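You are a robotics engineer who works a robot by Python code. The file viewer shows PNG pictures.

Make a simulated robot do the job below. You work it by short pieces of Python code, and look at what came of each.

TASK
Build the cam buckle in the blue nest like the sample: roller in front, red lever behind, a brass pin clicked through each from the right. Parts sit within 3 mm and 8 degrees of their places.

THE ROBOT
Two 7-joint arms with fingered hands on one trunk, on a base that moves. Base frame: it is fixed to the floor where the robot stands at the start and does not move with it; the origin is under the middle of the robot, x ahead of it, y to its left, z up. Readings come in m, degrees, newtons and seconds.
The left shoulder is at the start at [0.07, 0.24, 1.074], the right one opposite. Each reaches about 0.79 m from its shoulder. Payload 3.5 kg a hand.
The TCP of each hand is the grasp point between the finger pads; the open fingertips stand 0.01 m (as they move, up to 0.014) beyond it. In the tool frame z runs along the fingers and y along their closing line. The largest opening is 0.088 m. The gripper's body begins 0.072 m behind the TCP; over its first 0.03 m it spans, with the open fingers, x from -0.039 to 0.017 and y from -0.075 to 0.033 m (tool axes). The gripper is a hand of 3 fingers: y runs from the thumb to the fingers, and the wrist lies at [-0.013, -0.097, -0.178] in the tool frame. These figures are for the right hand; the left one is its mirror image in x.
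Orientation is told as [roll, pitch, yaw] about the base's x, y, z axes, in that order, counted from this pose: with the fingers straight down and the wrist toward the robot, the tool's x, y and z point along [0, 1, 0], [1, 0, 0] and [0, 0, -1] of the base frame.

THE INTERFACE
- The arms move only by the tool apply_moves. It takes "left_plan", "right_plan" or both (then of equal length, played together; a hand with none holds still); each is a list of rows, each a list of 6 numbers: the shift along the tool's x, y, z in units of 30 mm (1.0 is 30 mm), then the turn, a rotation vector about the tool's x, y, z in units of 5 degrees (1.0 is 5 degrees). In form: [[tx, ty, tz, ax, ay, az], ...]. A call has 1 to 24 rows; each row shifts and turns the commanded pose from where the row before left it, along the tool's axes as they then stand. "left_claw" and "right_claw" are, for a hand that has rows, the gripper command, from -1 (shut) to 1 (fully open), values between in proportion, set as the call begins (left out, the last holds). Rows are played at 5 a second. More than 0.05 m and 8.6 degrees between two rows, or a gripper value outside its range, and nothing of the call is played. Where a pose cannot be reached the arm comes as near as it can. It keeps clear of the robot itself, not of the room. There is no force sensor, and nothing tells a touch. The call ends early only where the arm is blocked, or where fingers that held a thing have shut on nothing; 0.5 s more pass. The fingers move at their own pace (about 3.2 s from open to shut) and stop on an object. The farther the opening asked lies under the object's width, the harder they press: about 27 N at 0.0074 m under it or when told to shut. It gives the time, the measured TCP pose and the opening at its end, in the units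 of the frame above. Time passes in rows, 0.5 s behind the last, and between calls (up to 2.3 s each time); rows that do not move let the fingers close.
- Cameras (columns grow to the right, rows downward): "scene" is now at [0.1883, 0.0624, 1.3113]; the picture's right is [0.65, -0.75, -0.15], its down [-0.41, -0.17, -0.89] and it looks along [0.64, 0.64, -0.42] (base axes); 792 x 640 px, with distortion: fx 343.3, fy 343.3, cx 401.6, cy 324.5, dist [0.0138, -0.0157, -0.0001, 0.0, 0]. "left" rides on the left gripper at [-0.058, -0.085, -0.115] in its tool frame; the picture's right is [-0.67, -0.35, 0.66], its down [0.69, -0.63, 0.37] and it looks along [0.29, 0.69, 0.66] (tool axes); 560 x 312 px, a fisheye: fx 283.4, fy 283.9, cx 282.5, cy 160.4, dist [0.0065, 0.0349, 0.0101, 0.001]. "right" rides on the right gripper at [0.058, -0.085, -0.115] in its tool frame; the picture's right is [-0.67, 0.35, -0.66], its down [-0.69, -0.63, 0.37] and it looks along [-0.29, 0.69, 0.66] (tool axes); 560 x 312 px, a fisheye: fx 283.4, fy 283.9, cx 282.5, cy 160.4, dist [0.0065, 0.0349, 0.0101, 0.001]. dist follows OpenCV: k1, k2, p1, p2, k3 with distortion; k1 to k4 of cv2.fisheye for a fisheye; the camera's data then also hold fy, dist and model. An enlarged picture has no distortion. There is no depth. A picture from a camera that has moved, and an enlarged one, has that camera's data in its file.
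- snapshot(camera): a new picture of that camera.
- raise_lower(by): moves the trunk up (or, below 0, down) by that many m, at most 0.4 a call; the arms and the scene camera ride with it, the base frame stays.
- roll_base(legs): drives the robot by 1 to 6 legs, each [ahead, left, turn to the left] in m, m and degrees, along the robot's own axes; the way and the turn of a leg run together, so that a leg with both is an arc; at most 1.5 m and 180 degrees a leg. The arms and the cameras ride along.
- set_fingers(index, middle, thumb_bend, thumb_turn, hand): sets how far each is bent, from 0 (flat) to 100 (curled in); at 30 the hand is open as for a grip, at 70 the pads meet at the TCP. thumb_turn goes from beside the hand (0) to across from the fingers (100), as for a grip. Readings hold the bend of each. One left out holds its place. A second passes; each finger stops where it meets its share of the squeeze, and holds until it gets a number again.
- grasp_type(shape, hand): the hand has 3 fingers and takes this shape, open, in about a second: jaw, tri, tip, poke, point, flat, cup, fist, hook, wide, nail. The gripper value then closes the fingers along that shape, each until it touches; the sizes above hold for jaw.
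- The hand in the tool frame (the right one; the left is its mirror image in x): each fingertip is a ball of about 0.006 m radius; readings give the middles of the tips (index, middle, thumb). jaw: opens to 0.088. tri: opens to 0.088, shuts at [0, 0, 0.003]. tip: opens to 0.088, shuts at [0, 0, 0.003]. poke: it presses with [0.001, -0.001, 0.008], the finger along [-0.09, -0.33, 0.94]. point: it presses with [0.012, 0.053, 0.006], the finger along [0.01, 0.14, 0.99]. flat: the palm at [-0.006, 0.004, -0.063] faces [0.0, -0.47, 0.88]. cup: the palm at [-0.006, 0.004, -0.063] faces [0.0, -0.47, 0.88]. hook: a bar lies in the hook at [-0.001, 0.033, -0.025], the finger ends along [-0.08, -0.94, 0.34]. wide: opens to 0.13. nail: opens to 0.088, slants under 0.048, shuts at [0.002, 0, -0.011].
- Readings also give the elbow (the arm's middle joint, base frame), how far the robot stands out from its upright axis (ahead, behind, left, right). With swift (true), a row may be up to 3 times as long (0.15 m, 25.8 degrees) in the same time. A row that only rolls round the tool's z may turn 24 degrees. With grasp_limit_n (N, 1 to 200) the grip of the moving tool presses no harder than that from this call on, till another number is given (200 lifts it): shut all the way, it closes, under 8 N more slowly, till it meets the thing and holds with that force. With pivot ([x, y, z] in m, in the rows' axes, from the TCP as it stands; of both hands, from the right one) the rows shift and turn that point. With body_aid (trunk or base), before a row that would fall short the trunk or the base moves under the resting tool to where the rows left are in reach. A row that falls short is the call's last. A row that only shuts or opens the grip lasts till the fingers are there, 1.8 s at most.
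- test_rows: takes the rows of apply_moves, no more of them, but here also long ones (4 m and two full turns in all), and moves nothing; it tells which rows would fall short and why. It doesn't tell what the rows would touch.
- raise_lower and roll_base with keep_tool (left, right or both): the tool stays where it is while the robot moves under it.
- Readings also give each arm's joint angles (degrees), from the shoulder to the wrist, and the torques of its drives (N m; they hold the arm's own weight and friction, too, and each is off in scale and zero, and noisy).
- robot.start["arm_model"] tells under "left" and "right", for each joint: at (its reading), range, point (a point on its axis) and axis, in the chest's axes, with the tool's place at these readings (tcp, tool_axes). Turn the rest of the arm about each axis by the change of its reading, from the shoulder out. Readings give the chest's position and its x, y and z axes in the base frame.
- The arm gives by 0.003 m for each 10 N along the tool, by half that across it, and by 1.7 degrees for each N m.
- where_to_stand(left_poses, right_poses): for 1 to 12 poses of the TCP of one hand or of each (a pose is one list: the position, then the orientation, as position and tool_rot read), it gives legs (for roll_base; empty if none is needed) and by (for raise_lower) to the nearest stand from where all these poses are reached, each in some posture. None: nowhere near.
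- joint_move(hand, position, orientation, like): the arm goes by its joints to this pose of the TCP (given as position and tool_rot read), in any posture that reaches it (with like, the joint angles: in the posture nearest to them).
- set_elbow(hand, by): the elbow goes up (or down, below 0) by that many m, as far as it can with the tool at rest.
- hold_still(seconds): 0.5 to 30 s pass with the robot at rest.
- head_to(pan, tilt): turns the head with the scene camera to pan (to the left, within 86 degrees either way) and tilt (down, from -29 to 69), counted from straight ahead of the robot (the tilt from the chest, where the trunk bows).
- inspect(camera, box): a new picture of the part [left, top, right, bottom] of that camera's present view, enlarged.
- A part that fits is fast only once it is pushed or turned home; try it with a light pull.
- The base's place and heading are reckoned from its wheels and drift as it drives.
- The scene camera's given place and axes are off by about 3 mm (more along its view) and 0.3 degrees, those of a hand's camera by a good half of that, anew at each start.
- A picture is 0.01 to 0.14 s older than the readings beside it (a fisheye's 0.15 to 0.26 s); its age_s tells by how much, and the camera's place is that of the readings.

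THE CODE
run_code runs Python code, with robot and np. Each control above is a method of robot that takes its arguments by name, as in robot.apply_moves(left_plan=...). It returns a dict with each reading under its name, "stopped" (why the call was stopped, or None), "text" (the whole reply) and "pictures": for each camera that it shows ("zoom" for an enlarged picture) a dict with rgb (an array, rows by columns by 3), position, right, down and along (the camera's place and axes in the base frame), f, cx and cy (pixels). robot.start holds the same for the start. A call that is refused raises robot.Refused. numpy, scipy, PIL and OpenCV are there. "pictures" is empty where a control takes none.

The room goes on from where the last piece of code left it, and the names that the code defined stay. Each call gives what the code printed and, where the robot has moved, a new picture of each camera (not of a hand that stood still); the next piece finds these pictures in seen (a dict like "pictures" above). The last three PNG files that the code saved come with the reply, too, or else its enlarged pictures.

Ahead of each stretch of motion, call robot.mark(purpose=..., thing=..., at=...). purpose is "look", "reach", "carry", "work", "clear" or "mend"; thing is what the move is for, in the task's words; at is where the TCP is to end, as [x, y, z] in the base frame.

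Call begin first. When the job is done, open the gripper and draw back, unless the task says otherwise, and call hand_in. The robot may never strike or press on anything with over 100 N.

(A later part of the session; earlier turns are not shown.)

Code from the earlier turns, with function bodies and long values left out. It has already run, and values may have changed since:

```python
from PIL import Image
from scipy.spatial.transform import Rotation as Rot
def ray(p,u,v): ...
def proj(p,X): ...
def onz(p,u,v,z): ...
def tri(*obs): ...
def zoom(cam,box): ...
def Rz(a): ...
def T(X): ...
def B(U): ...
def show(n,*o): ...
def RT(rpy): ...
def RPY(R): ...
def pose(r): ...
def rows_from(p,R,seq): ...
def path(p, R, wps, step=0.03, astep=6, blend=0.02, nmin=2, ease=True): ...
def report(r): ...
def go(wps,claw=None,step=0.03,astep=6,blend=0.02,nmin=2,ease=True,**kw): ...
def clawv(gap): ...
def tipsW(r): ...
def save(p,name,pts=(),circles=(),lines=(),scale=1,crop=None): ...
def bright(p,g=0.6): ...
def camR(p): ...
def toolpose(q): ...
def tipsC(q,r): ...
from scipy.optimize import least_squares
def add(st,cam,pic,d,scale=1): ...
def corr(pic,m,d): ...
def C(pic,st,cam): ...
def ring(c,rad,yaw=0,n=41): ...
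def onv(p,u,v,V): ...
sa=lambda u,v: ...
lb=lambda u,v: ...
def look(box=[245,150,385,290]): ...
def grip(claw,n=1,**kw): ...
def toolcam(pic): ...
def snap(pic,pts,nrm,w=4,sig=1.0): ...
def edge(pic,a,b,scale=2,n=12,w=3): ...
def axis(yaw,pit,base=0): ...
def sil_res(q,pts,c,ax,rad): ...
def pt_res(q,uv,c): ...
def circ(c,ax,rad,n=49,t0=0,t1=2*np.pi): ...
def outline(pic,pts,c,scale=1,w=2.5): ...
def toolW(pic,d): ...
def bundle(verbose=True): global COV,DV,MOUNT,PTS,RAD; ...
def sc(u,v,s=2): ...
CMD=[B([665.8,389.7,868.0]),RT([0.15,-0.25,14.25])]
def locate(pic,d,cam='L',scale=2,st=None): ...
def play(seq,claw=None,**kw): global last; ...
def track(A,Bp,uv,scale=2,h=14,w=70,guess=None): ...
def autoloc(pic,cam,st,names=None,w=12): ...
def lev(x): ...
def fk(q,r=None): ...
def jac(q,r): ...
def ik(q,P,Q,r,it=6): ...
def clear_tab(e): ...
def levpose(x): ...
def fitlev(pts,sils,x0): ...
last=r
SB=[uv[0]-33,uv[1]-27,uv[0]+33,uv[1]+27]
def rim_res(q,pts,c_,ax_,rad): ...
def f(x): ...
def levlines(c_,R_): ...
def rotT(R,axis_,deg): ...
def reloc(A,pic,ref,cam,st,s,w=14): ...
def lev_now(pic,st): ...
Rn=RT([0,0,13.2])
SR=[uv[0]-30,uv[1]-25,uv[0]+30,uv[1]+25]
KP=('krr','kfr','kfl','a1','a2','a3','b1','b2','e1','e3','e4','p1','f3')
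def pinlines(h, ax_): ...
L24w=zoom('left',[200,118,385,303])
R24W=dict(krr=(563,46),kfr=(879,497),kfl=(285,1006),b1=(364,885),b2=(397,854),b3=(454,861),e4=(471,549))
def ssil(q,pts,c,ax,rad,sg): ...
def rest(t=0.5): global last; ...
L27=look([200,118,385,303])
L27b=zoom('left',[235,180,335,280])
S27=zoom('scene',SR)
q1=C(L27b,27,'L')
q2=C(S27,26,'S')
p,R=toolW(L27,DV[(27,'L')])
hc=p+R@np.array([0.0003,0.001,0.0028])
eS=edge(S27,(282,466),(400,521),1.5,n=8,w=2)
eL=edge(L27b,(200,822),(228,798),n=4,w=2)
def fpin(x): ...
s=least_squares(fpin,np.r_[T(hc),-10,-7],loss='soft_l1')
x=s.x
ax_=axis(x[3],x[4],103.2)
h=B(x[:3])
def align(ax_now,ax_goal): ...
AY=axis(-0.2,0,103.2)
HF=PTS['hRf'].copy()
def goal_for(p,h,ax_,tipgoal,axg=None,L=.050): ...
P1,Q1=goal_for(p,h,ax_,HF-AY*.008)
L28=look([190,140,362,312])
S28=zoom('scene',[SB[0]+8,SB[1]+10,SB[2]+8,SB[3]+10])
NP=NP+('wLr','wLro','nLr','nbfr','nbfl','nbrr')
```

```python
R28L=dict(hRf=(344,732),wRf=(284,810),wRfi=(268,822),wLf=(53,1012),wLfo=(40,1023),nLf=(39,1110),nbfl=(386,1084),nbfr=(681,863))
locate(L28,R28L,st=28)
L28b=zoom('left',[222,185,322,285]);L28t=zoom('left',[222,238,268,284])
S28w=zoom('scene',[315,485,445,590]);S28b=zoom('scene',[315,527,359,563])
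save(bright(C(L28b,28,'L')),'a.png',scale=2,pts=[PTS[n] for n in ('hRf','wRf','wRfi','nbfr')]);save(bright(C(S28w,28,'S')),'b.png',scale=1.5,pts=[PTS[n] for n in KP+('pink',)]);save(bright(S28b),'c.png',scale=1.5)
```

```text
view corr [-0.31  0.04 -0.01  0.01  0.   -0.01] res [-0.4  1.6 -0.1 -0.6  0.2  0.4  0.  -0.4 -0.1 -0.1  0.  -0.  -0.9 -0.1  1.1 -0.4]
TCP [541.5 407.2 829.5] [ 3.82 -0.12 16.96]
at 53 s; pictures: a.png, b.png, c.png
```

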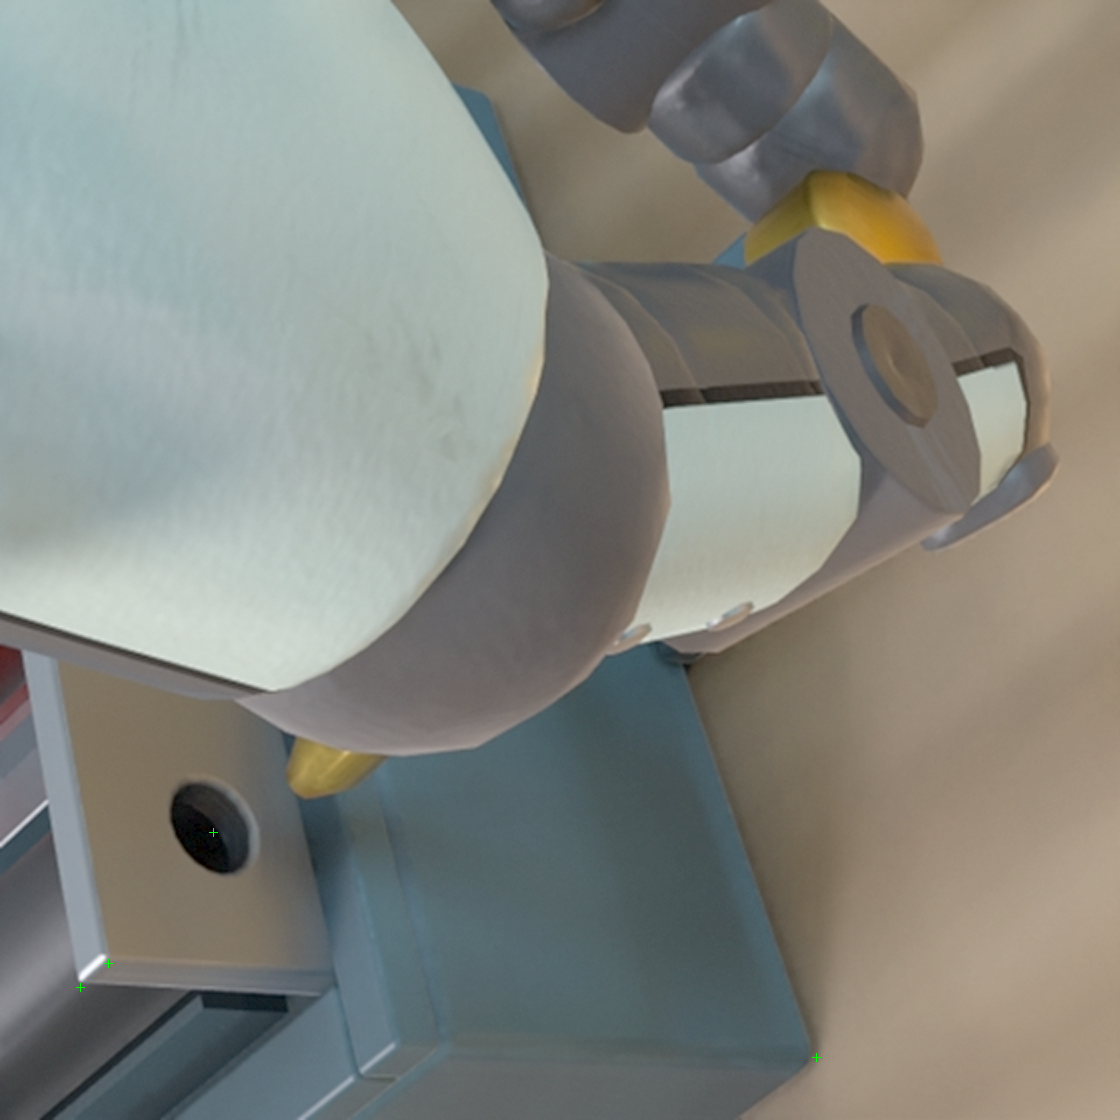

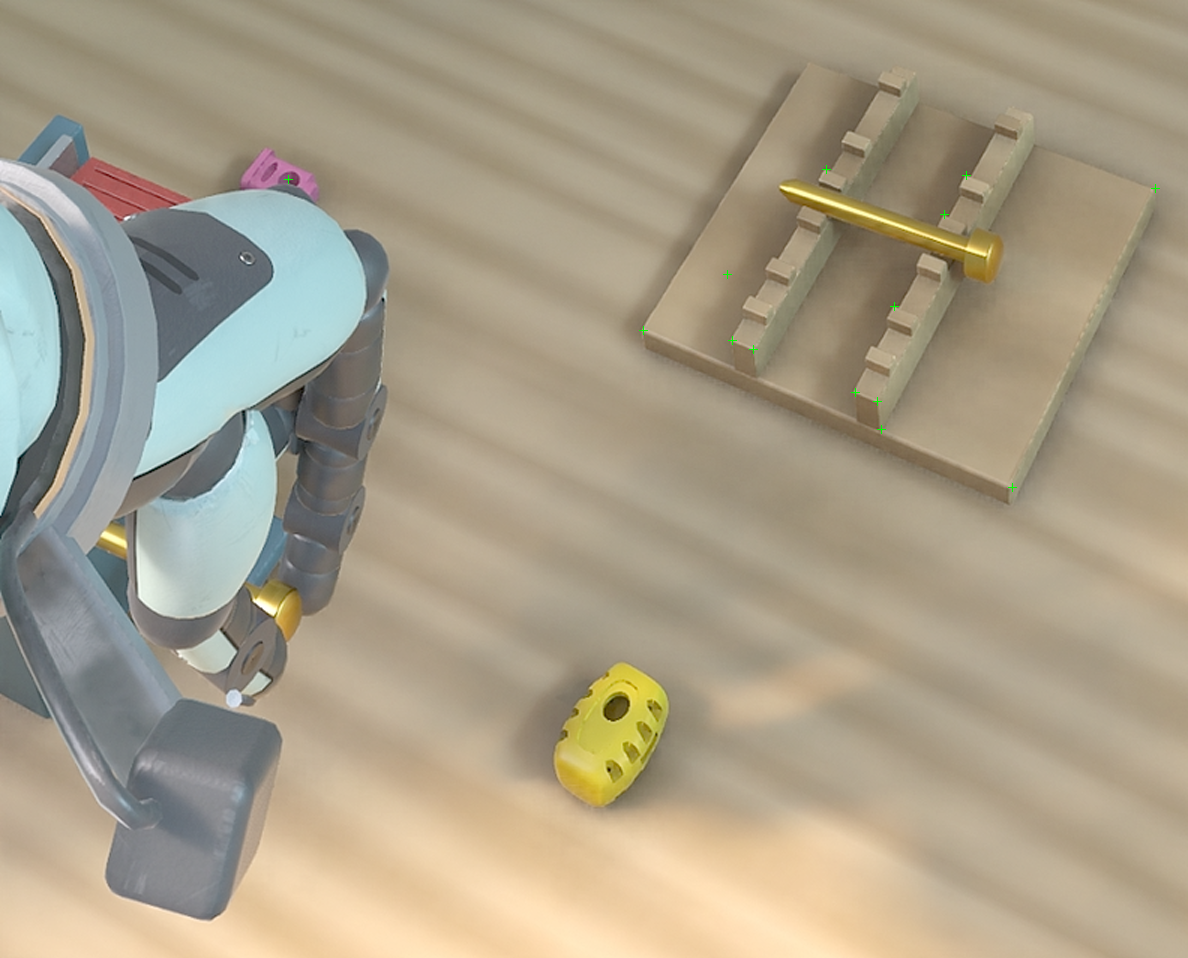

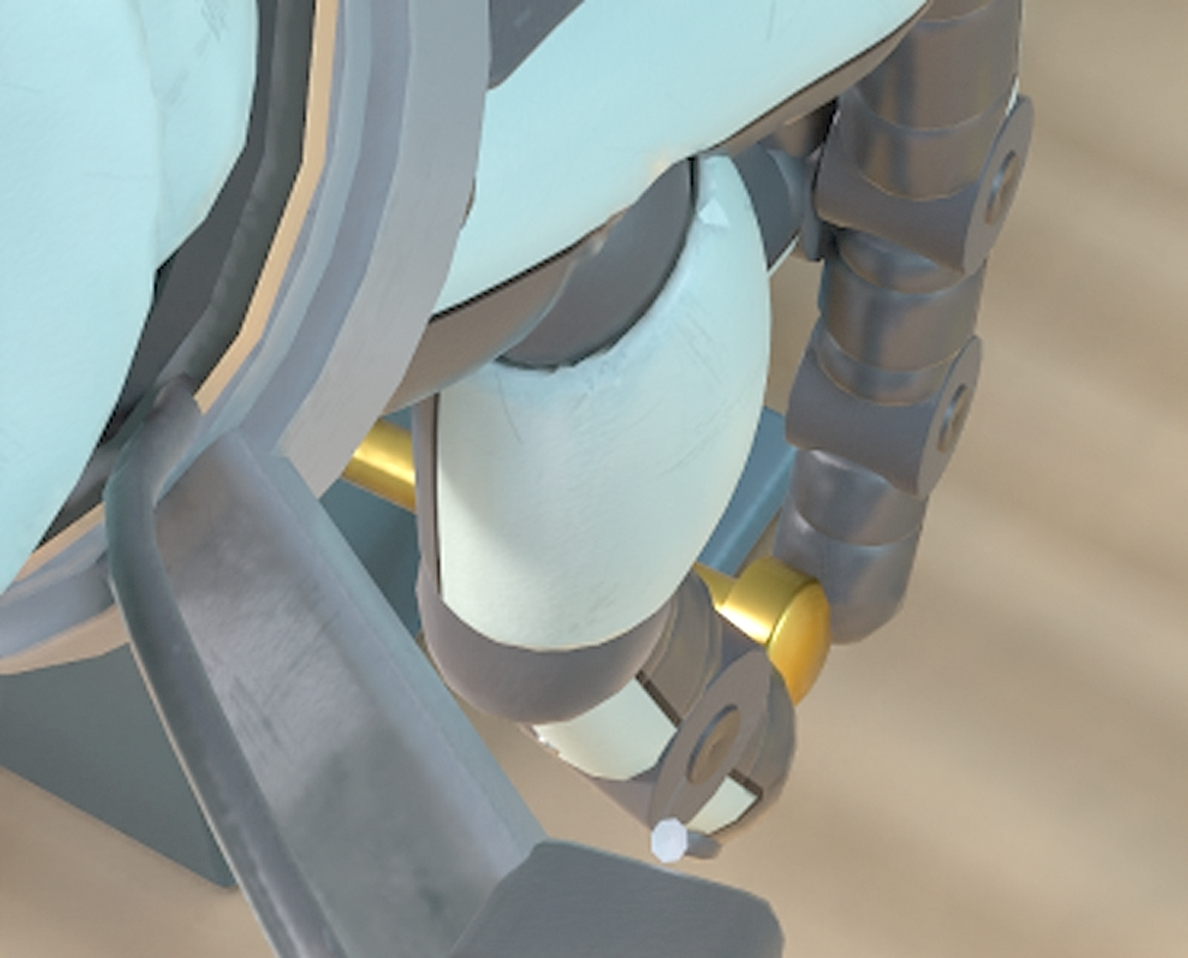

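```python
locate(S28w,dict(kfl=(643,332),kfr=(1010,489),krr=(1155,189),a1=(854,394),b1=(731,341),pink=(288,181),nLr=(58,116),nbfr=(48,718)),'S',1.5,28)
q1=C(L28b,28,'L');q2=C(S28b,28,'S')
p,R=toolW(L28,DV[(28,'L')])
def fitpin(sils,rims,x0,hc,sig=1.0):
    def f(x):
        ax_=axis(x[3],x[4],103.2);h=B(x[:3])
        return np.concatenate([(x[:3]-T(hc))/sig]+[ssil(q,e,h,ax_,rad/1e3,sg)/.2 for q,e,rad,sg in sils]+[rim_res(q,e,h+ax_*(t+2.5)/1e3,ax_,rad/1e3)/.2 for q,t,rad,e in rims])
    s=least_squares(f,x0,loss='soft_l1');x=s.x;ax_=axis(x[3],x[4],103.2);h=B(x[:3])
    print('head',np.round(x,2),'rms',round(np.std(s.fun),2),'tip',np.round(T(h+ax_*.05),2));return h,ax_
def pinlines(h,ax_):
    return [circ(h+ax_*(t+2.5)/1e3,ax_,rad/1e3) for t,rad in ((0,5),(-4.2,5),(-5.2,4.1),(44,2.45),(47.5,.9),(20,2.45),(35,2.45))]
hc=p+R@np.array([0.0003,0.001,0.0028])
sils=[(q2,edge(S28b,(348,478),(410,510),1.5,n=6,w=2),2.45,1),(q2,edge(S28b,(388,421),(410,432),1.5,n=3,w=2),2.45,-1),(q2,edge(S28b,(705,565),(733,579),1.5,n=3,w=2),2.45,-1),(q1,edge(L28b,(355,783),(380,762),n=4,w=2),2.45,1)]
rims=[(q1,47.5,.9,outline(L28b,[(288,782),(293,792),(303,798)],(305,780),2,w=1.5)),
(q1,0,5,outline(L28b,[(745,258),(747,240)],(800,280),2,w=1.5)),
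(q1,-5.2,4.1,outline(L28b,[(908,203),(925,225),(939,252)],(870,240),2,w=1.5)),
(q2,0,5,outline(S28b,[(742,574),(752,564),(765,558)],(760,620),1.5,w=1.5)),
(q2,-5.2,4.1,outline(S28b,[(831,630),(824,662),(808,689)],(795,635),1.5,w=1.5))]
h,ax_=fitpin(sils,rims,np.r_[T(hc),0,0],hc);print('in tool',R.T@(h-p)*1000,R.T@ax_)
eh=outline(L28b,[(170,815),(176,792),(195,779),(225,783),(250,808),(259,840),(250,866),(228,875),(200,864),(178,840)],(214,827),2,w=1.5)
s=least_squares(lambda x:rim_res(q1,eh,B([x[0],T(HF)[1],x[1]]),AY,x[2]/1e3),[543,826,3.5]);print('hole',s.x,T(HF))
save(bright(q1),'a.png',scale=2,lines=pinlines(h,ax_)+[circ(HF,AY,s.x[2]/1e3)]);save(bright(q2),'b.png',scale=1.5,lines=pinlines(h,ax_))
save(bright(C(L28t,28,'L'),.4),'c.png',scale=2)
```

```text
view corr [ 0.1  -0.16  0.05  0.   -0.03  0.02] res [-0.7 -0.2  0.6 -0.1 -0.4  0.5  0.2 -0.2  0.1  0.3 -0.4 -0.4 -0.2 -0.5  0.8  0.6]
head [541.74 406.48 828.18   1.19  -1.2 ] rms 0.68 tip [540.71 456.46 827.13]
in tool [-0.8158  0.1993  1.2595] [0.9951 0.0449 0.0876]
hole [543.6658 825.4708   3.1844] [543.2308 466.3505 825.712 ]
at 53 s; pictures: a.png, b.png, c.png
```

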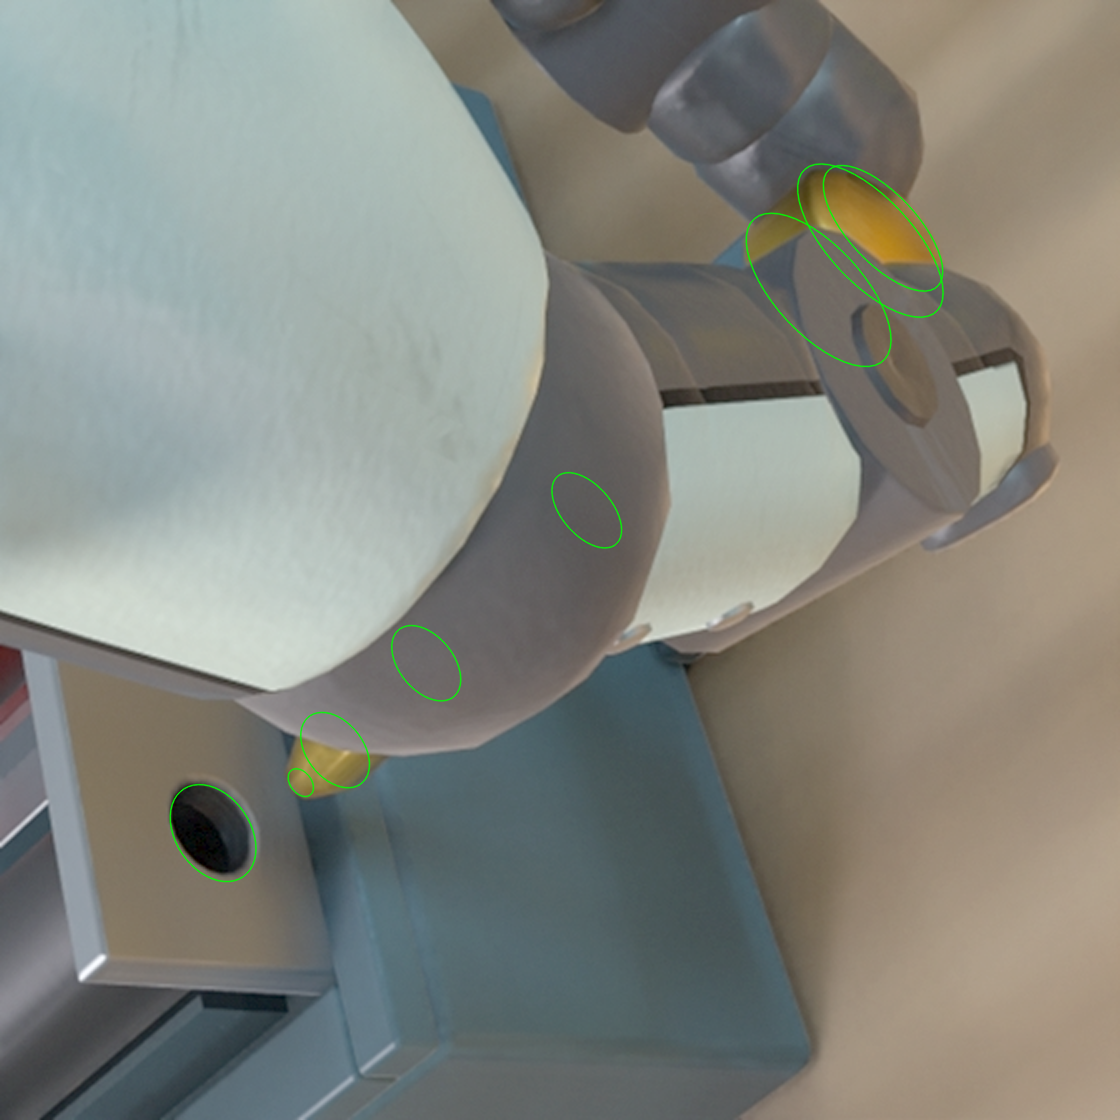

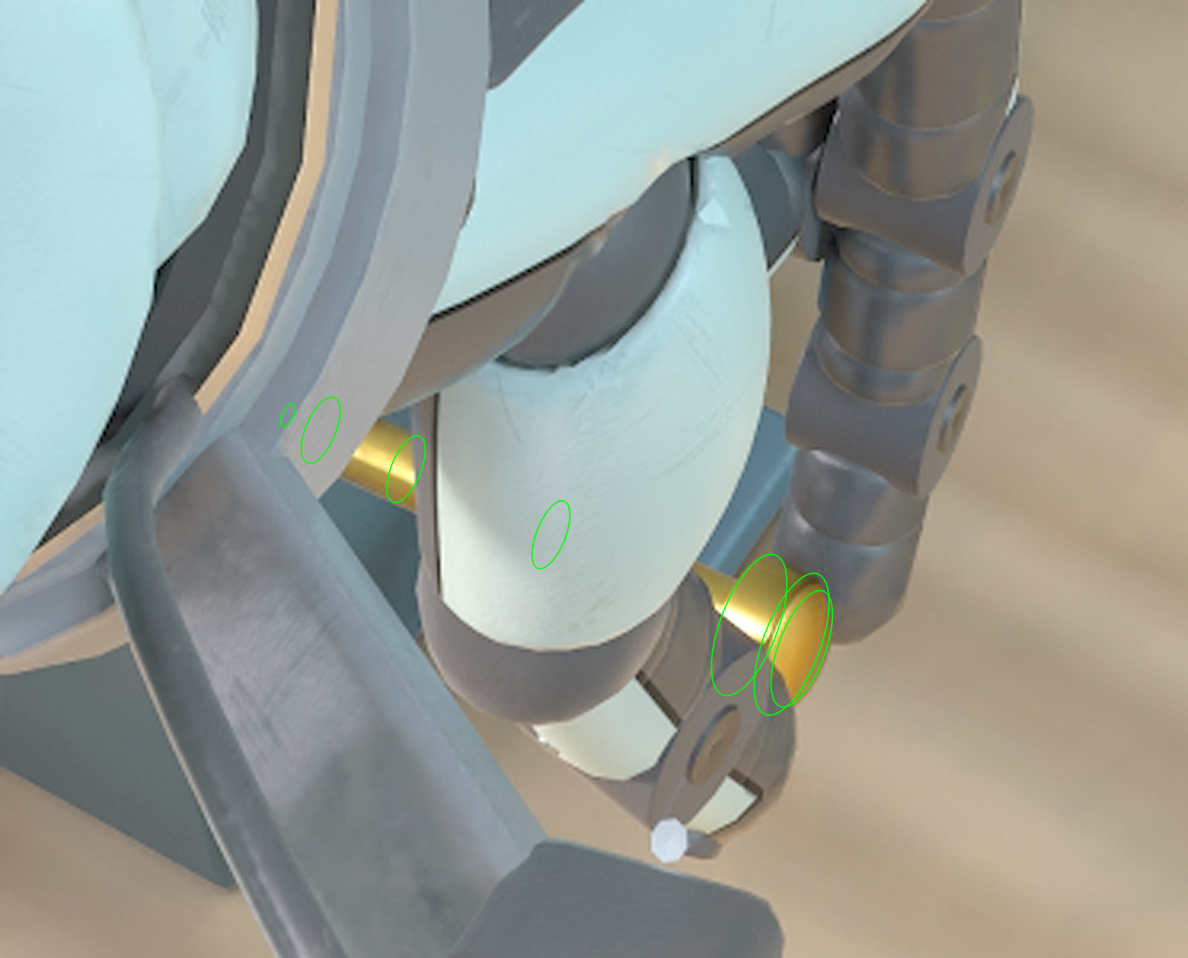

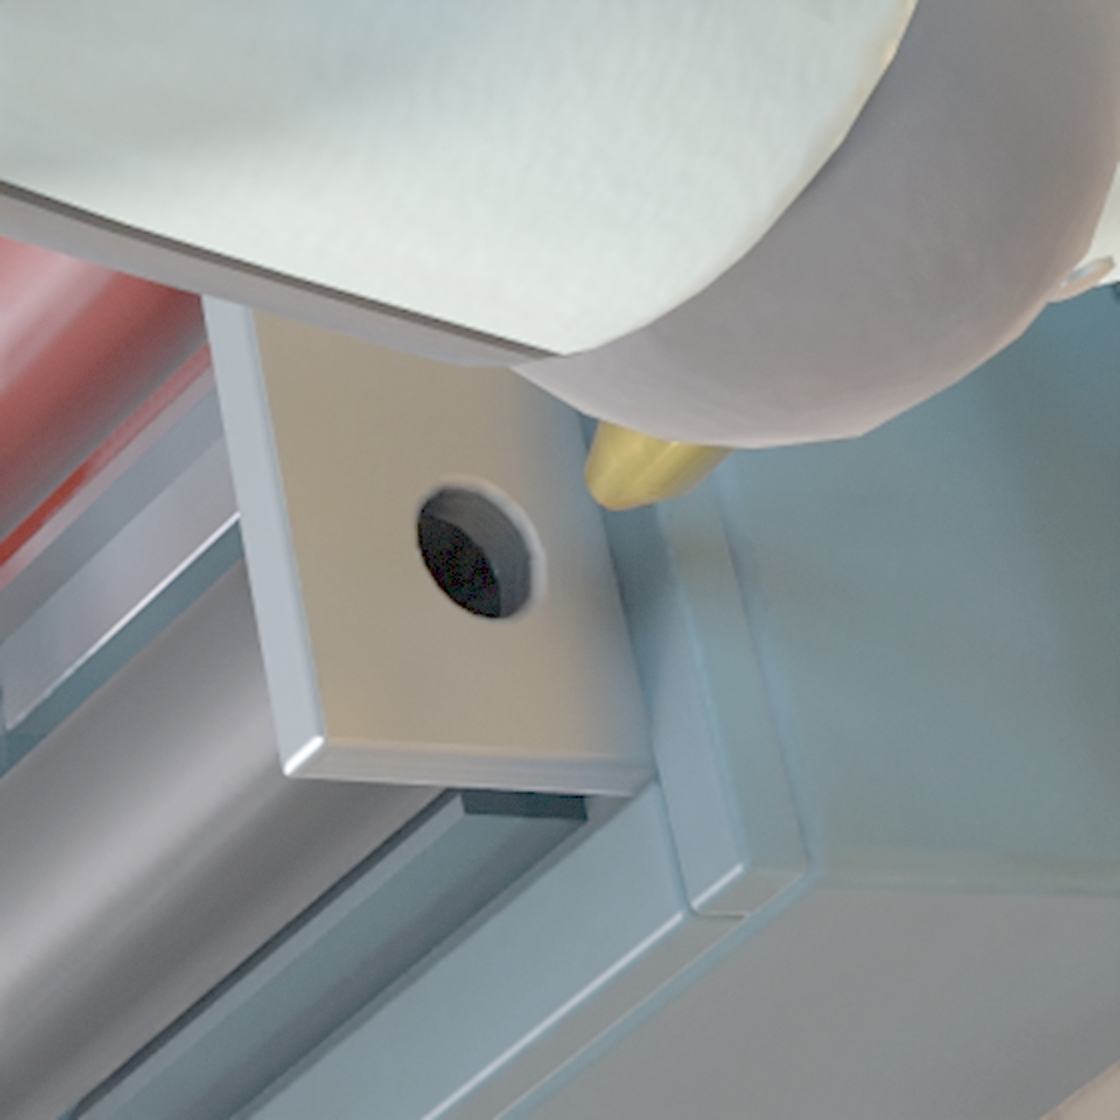

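```python
HFv=B([543.55,466.35,825.6])
h=h+B([.35,.45,-.45])
PH=(R.T@(h-p),R.T@ax_)
P1,Q1=goal_for(p,h,ax_,HFv-AY*.0015);print(T(P1),RPY(Q1))
r=go([(P1,Q1)],step=0.006); r29=rest()
def pinview(st,hole):
    L=look([190,140,362,312]);reloc(L28,L,R28L,'L',st,2)
    p,R=toolW(L,DV[(st,'L')]);h=p+R@PH[0];a=R@PH[1]
    print('tip if rigid',np.round(T(h+a*.05),1),'head',np.round(T(h),1))
    Lb=zoom('left',[222,185,322,285]);q=C(Lb,st,'L')
    save(bright(q,.5),'a.png',scale=2,lines=pinlines(h,a)[2:5]+[circ(hole,AY,.0033)])
    return L,Lb,p,R
L29,L29b,p,R=pinview(29,HFv)
S29=zoom('scene',[305,517,359,561]);save(bright(S29),'b.png',scale=1.5)
```

```text
[544.6468 415.594  825.452 ] [ 4.9369 -0.2072 15.6258]
t 54.1 stopped None | meas [543.2 416.1 824.1] [5.0, 0.1, 15.6] | cmd [544.6 415.6 825.5] [ 4.9 -0.2 15.6]
 gap 0.0049 bend [66.0, 100.0, 68.0, 100.0] tips [[-0.0005, 0.0092, 0.0038], [0.0076, -0.0029, -0.0507], [-0.0012, -0.008, 0.0011]]
 q [-1.3, 15.1, 34.0, 126.2, 54.5, -106.6, 27.1] tau [3.83, 5.3, 1.85, 4.35, 0.13, 0.4, -0.04] elbow [200. 371. 862.] chest [0.0946, 0.0697, 1.1525]
t 54.6 stopped None | meas [543.2 416.1 824.2] [5.0, 0.1, 15.6] | cmd [544.6 415.6 825.5] [ 4.9 -0.2 15.6]
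 gap 0.0049 bend [66.0, 100.0, 68.0, 100.0] tips [[-0.0005, 0.0092, 0.0038], [0.0076, -0.0029, -0.0507], [-0.0012, -0.008, 0.0011]]
 q [-1.3, 15.1, 34.0, 126.2, 54.5, -106.6, 27.1] tau [3.51, 4.59, 1.64, 4.47, 0.15, 0.34, -0.04] elbow [200. 371. 862.] chest [0.0946, 0.0698, 1.1525]
cam-derived TCP [542.9 414.3 826.8] [ 4.91  0.03 15.64]
L ['hRf', 'wRf', 'wRfi', 'wLf', 'wLfo', 'nbfl', 'nbfr']
view corr [-0.51  0.39 -0.01 -0.04 -0.05  0.01] res [-0.4  1.9 -0.2 -0.6 -0.2  0.9  0.1 -0.4 -0.1  0.3  0.4 -0.8  0.5 -0.9]
TCP [542.6 414.7 826.8] [ 4.86 -0.01 15.65]
tip if rigid [543.3 464.5 824.9] head [543.2 414.5 825.1]
at 55 s; pictures: scene, left, a.png, b.png
```

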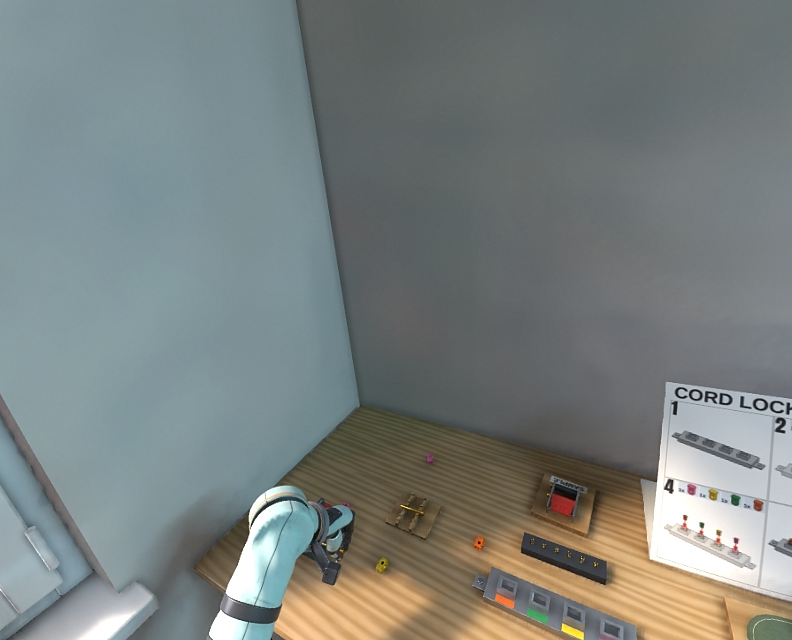

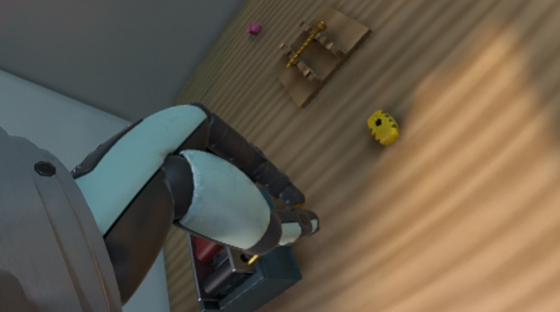

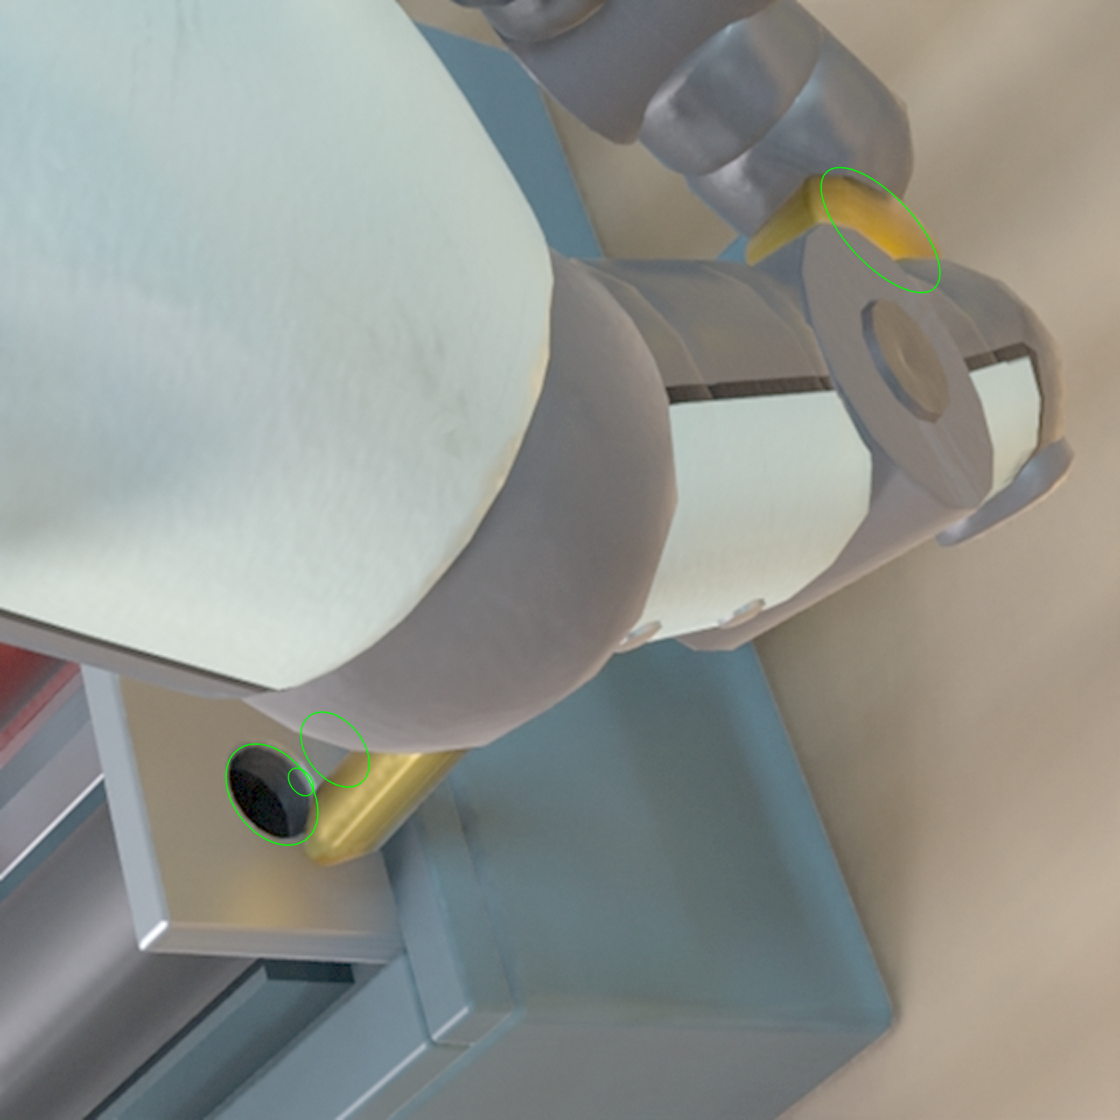

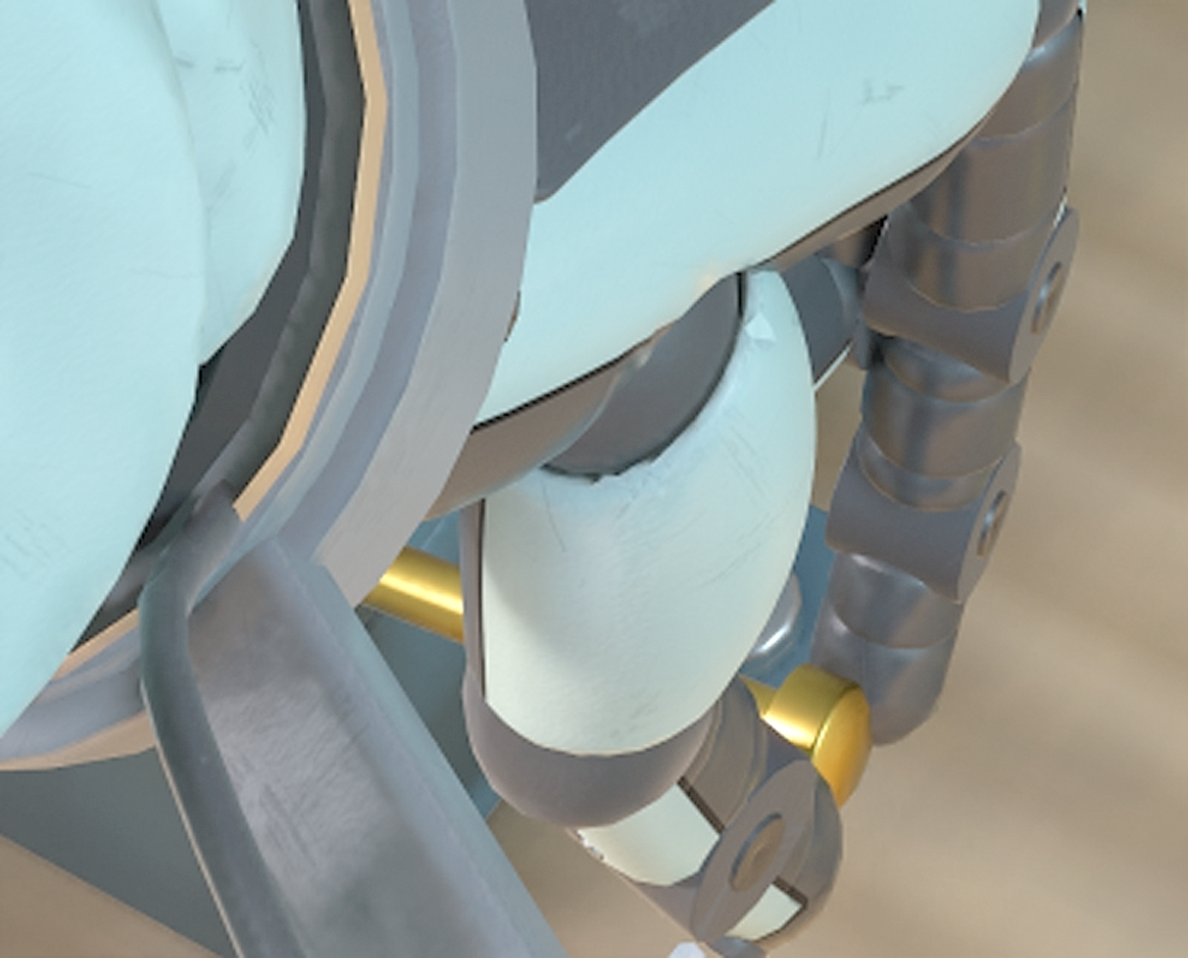

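```python
def strip(n,box=[222,185,322,285],name='a.png'):
    ims=[];out=[]
    for i in range(n):
        r=robot.hold_still(seconds=0.5);L=zoom('left',box);ims.append(bright(L,.5)['rgb']);out.append(L)
        print(r['time_s'],r['left_finger_gap'],r['left_fingertips'])
    Image.fromarray(np.hstack(ims)).save(name);return out
W=strip(3)
```

```text
55.1 0.0049 [[-0.0005, 0.0092, 0.0038], [0.0076, -0.0029, -0.0507], [-0.0012, -0.008, 0.0011]]
55.6 0.0049 [[-0.0005, 0.0092, 0.0038], [0.0076, -0.0029, -0.0507], [-0.0012, -0.008, 0.0011]]
56.1 0.0049 [[-0.0005, 0.0092, 0.0038], [0.0076, -0.0029, -0.0507], [0.0001, -0.008, 0.0024]]
at 56 s; pictures: scene, a.png
```

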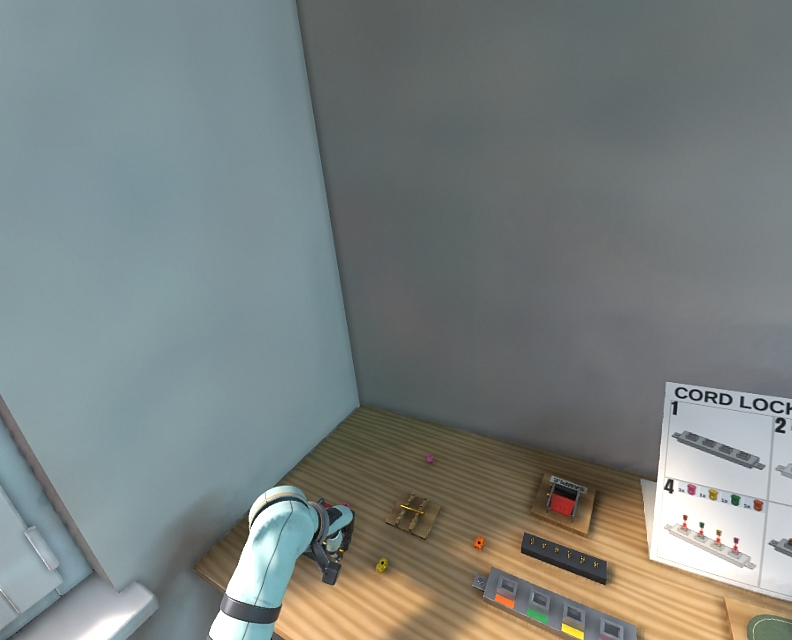

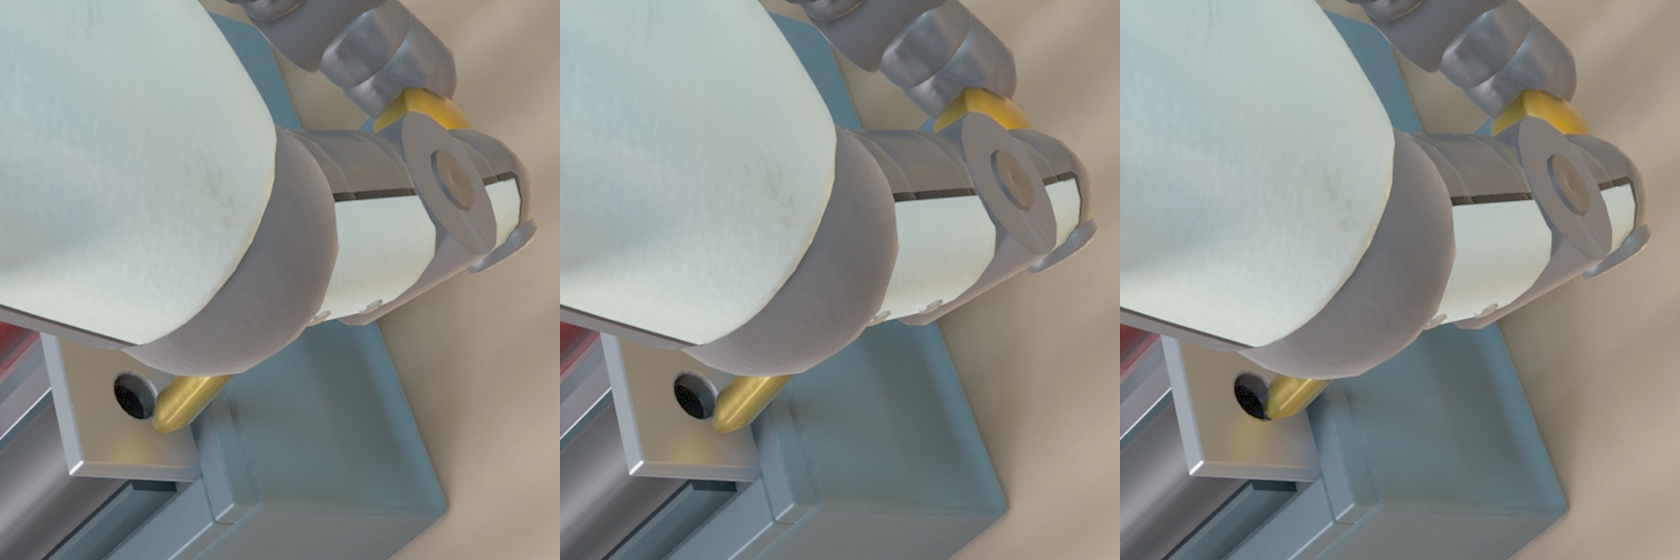

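```python
Lb=W[-1];q1=C(Lb,29,'L')
print(Lb['position']-L29b['position'])
save(bright(q1,.5),'a.png',scale=4,crop=[300,1300,1100,2000],lines=[circ(HFv,AY,.0033)])
def tipfrom(q,uv,h,L=.05):
    o,d=ray(q,*uv);b=d@(o-h);t=-b+np.sqrt(b*b-((o-h)@(o-h)-L*L));return o+d*t
h=p+R@PH[0]
for uv in ((301,783),(320,850),(300,824)): print(T(tipfrom(q1,sc(*uv),h)))
```

```text
[0. 0. 0.]
[543.1485 464.4736 824.883 ]
[538.7104 464.2759 824.9315]
[540.3651 464.3901 825.8334]
at 56 s; pictures: a.png
```

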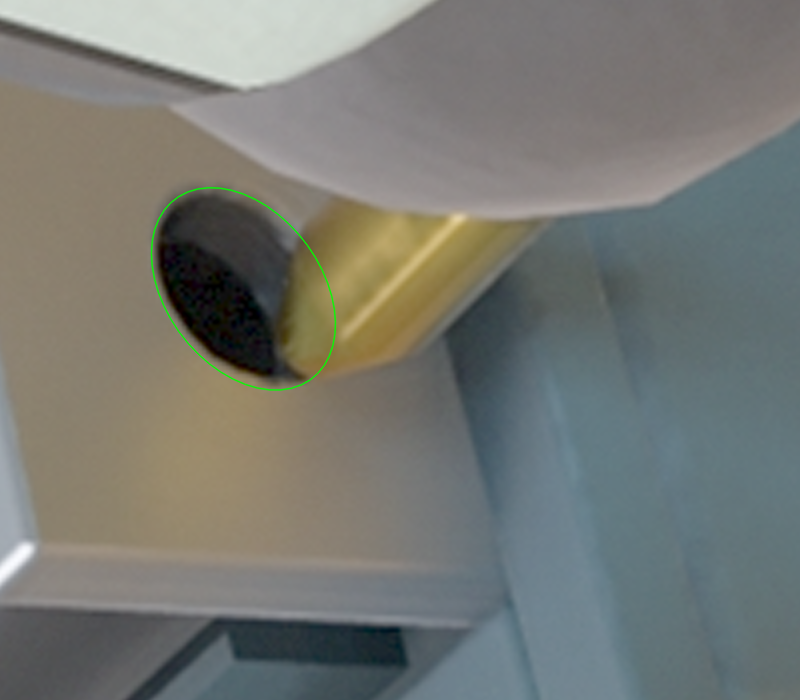

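```python
robot.mark(purpose='work',thing='brass pin through the roller',at=list(B([543,458,827])))
Q2=rotT(CMD[1],[0,0,1],-3.1);P2=CMD[0]+B([0.3,0,0.1])
r=play([(P2,Q2),(P2+AY*.0015,Q2),(P2+AY*.0045,Q2),(P2+AY*.008,Q2)])
L30,L30b,p,R=pinview(30,HFv)
S30=zoom('scene',[305,517,359,561]);save(bright(S30),'b.png',scale=1.5)
```

```text
t 57.2 stopped None | meas [543.  423.4 825.4] [5.1, -0.2, 12.5] | cmd [545.  423.6 825.6] [ 4.9 -0.2 12.5]
 gap 0.005 bend [66.0, 100.0, 68.0, 100.0] tips [[-0.0005, 0.0092, 0.0038], [0.0076, -0.0029, -0.0507], [0.0001, -0.008, 0.0024]]
 q [-1.8, 16.3, 35.6, 125.1, 57.7, -105.4, 23.1] tau [3.17, 5.22, 1.7, 4.51, 0.1, 0.4, -0.02] elbow [197. 376. 863.] chest [0.094, 0.0694, 1.1525]
cam-derived TCP [544.3 421.3 826.5] [ 4.97 -0.16 12.33]
L ['wRf', 'wRfi', 'wLf', 'wLfo', 'nbfr']
view corr [-1.22 -0.94  0.19 -0.04 -0.03  0.07] res [ 0.1 -0.9 -0.   1.8 -0.  -0.3 -0.5  1.3  0.7 -2. ]
TCP [542.8 420.7 826.7] [ 4.93 -0.18 12.4 ]
tip if rigid [546.4 470.4 824.8] head [543.4 420.5 824.9]
at 57 s; pictures: scene, left, a.png, b.png
```

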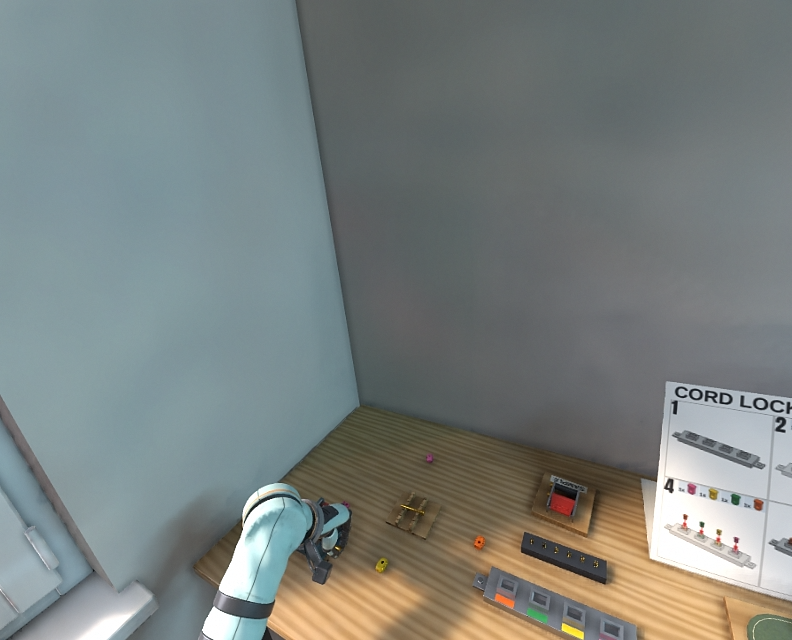

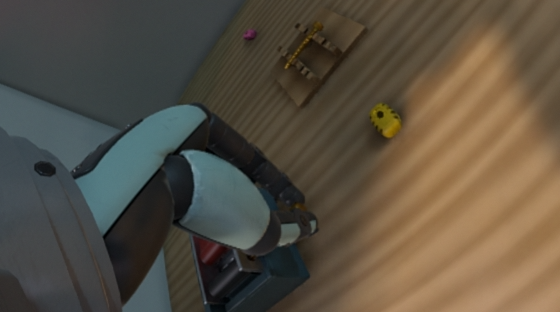

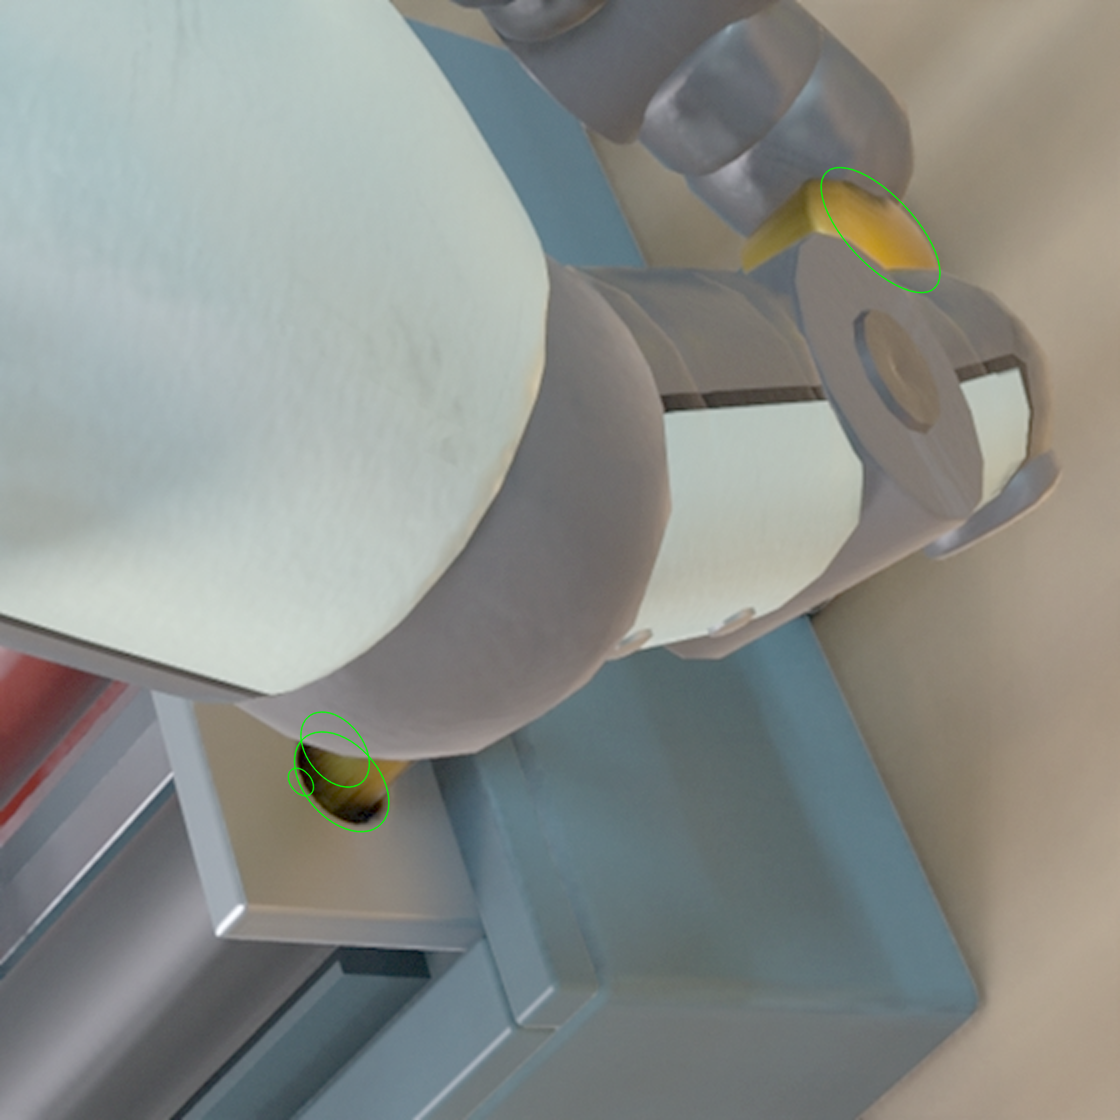

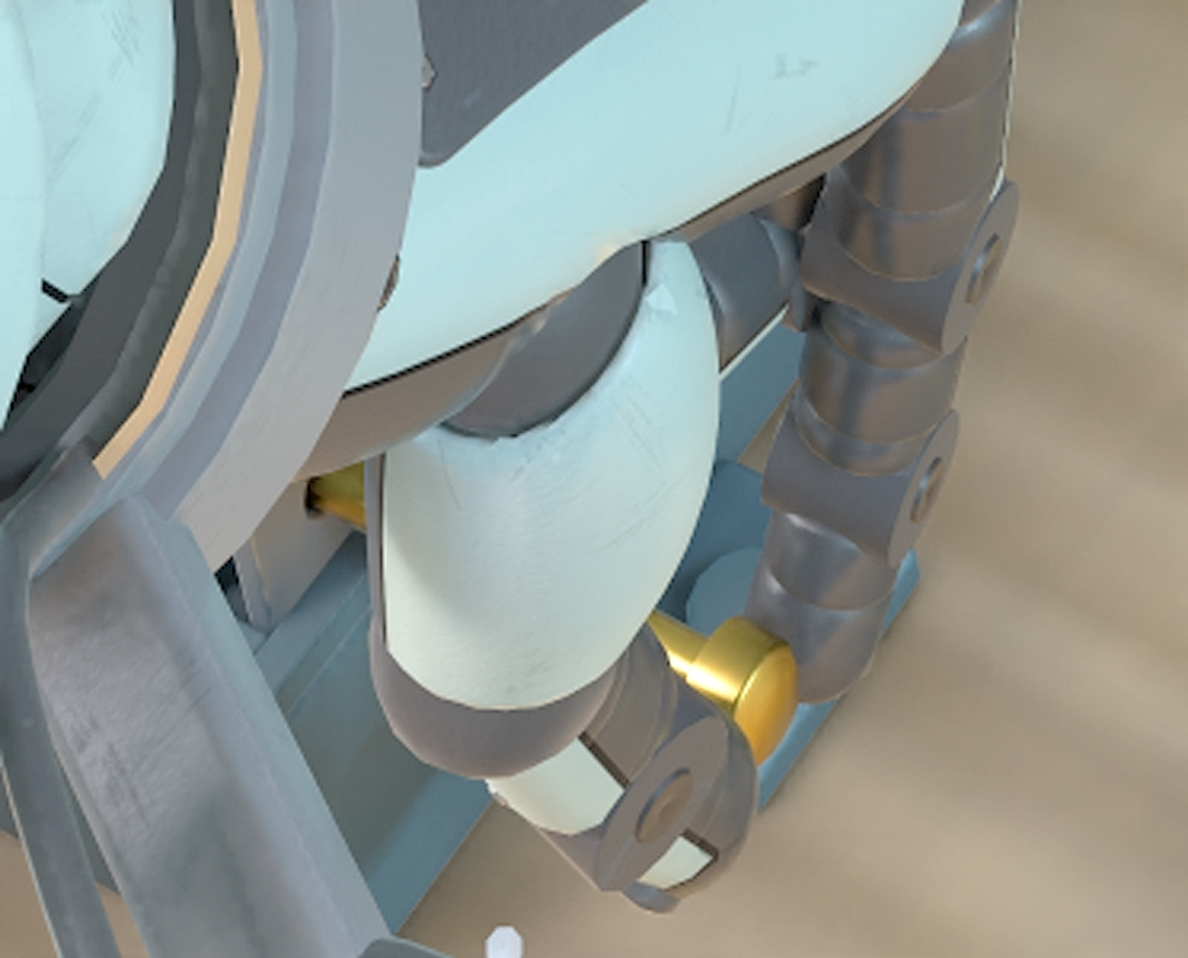

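```python
P3=CMD[0]+B([0.1,0,0.5])
r=go([(P3+AY*.005,Q2),(P3+AY*.020,Q2)],step=0.006,blend=0.002)
L31,L31b,p,R=pinview(31,HFv)
S31=zoom('scene',[295,507,355,557]);save(bright(S31),'b.png',scale=1.5)
```

```text
t 58.9 stopped None | meas [544.1 443.4 825.4] [5.0, -0.1, 12.5] | cmd [545.1 443.6 826.1] [ 4.9 -0.2 12.5]
 gap 0.003 bend [67.0, 100.0, 69.0, 100.0] tips [[-0.0006, 0.0085, 0.003], [0.0076, -0.0029, -0.0507], [0.0004, -0.009, 0.0031]]
 q [-2.3, 18.5, 37.9, 122.7, 60.2, -104.1, 21.1] tau [2.74, 6.56, 3.06, 4.15, -0.39, 0.01, -0.1] elbow [199. 385. 867.] chest [0.0941, 0.0689, 1.1525]
cam-derived TCP [543.7 443.4 826.2] [ 4.88 -0.19 12.47]
L ['wLf', 'wLfo', 'nbfl', 'nbfr']
view corr [ 0.16 -0.9   0.29 -0.   -0.03  0.03] res [ 1.  -1.1 -0.6  1.9 -1.   1.   0.5 -2.1]
TCP [543.6 442.5 826.5] [ 4.87 -0.21 12.5 ]
tip if rigid [547.1 492.1 824.7] head [544.2 442.2 824.8]
at 59 s; pictures: scene, left, a.png, b.png
```

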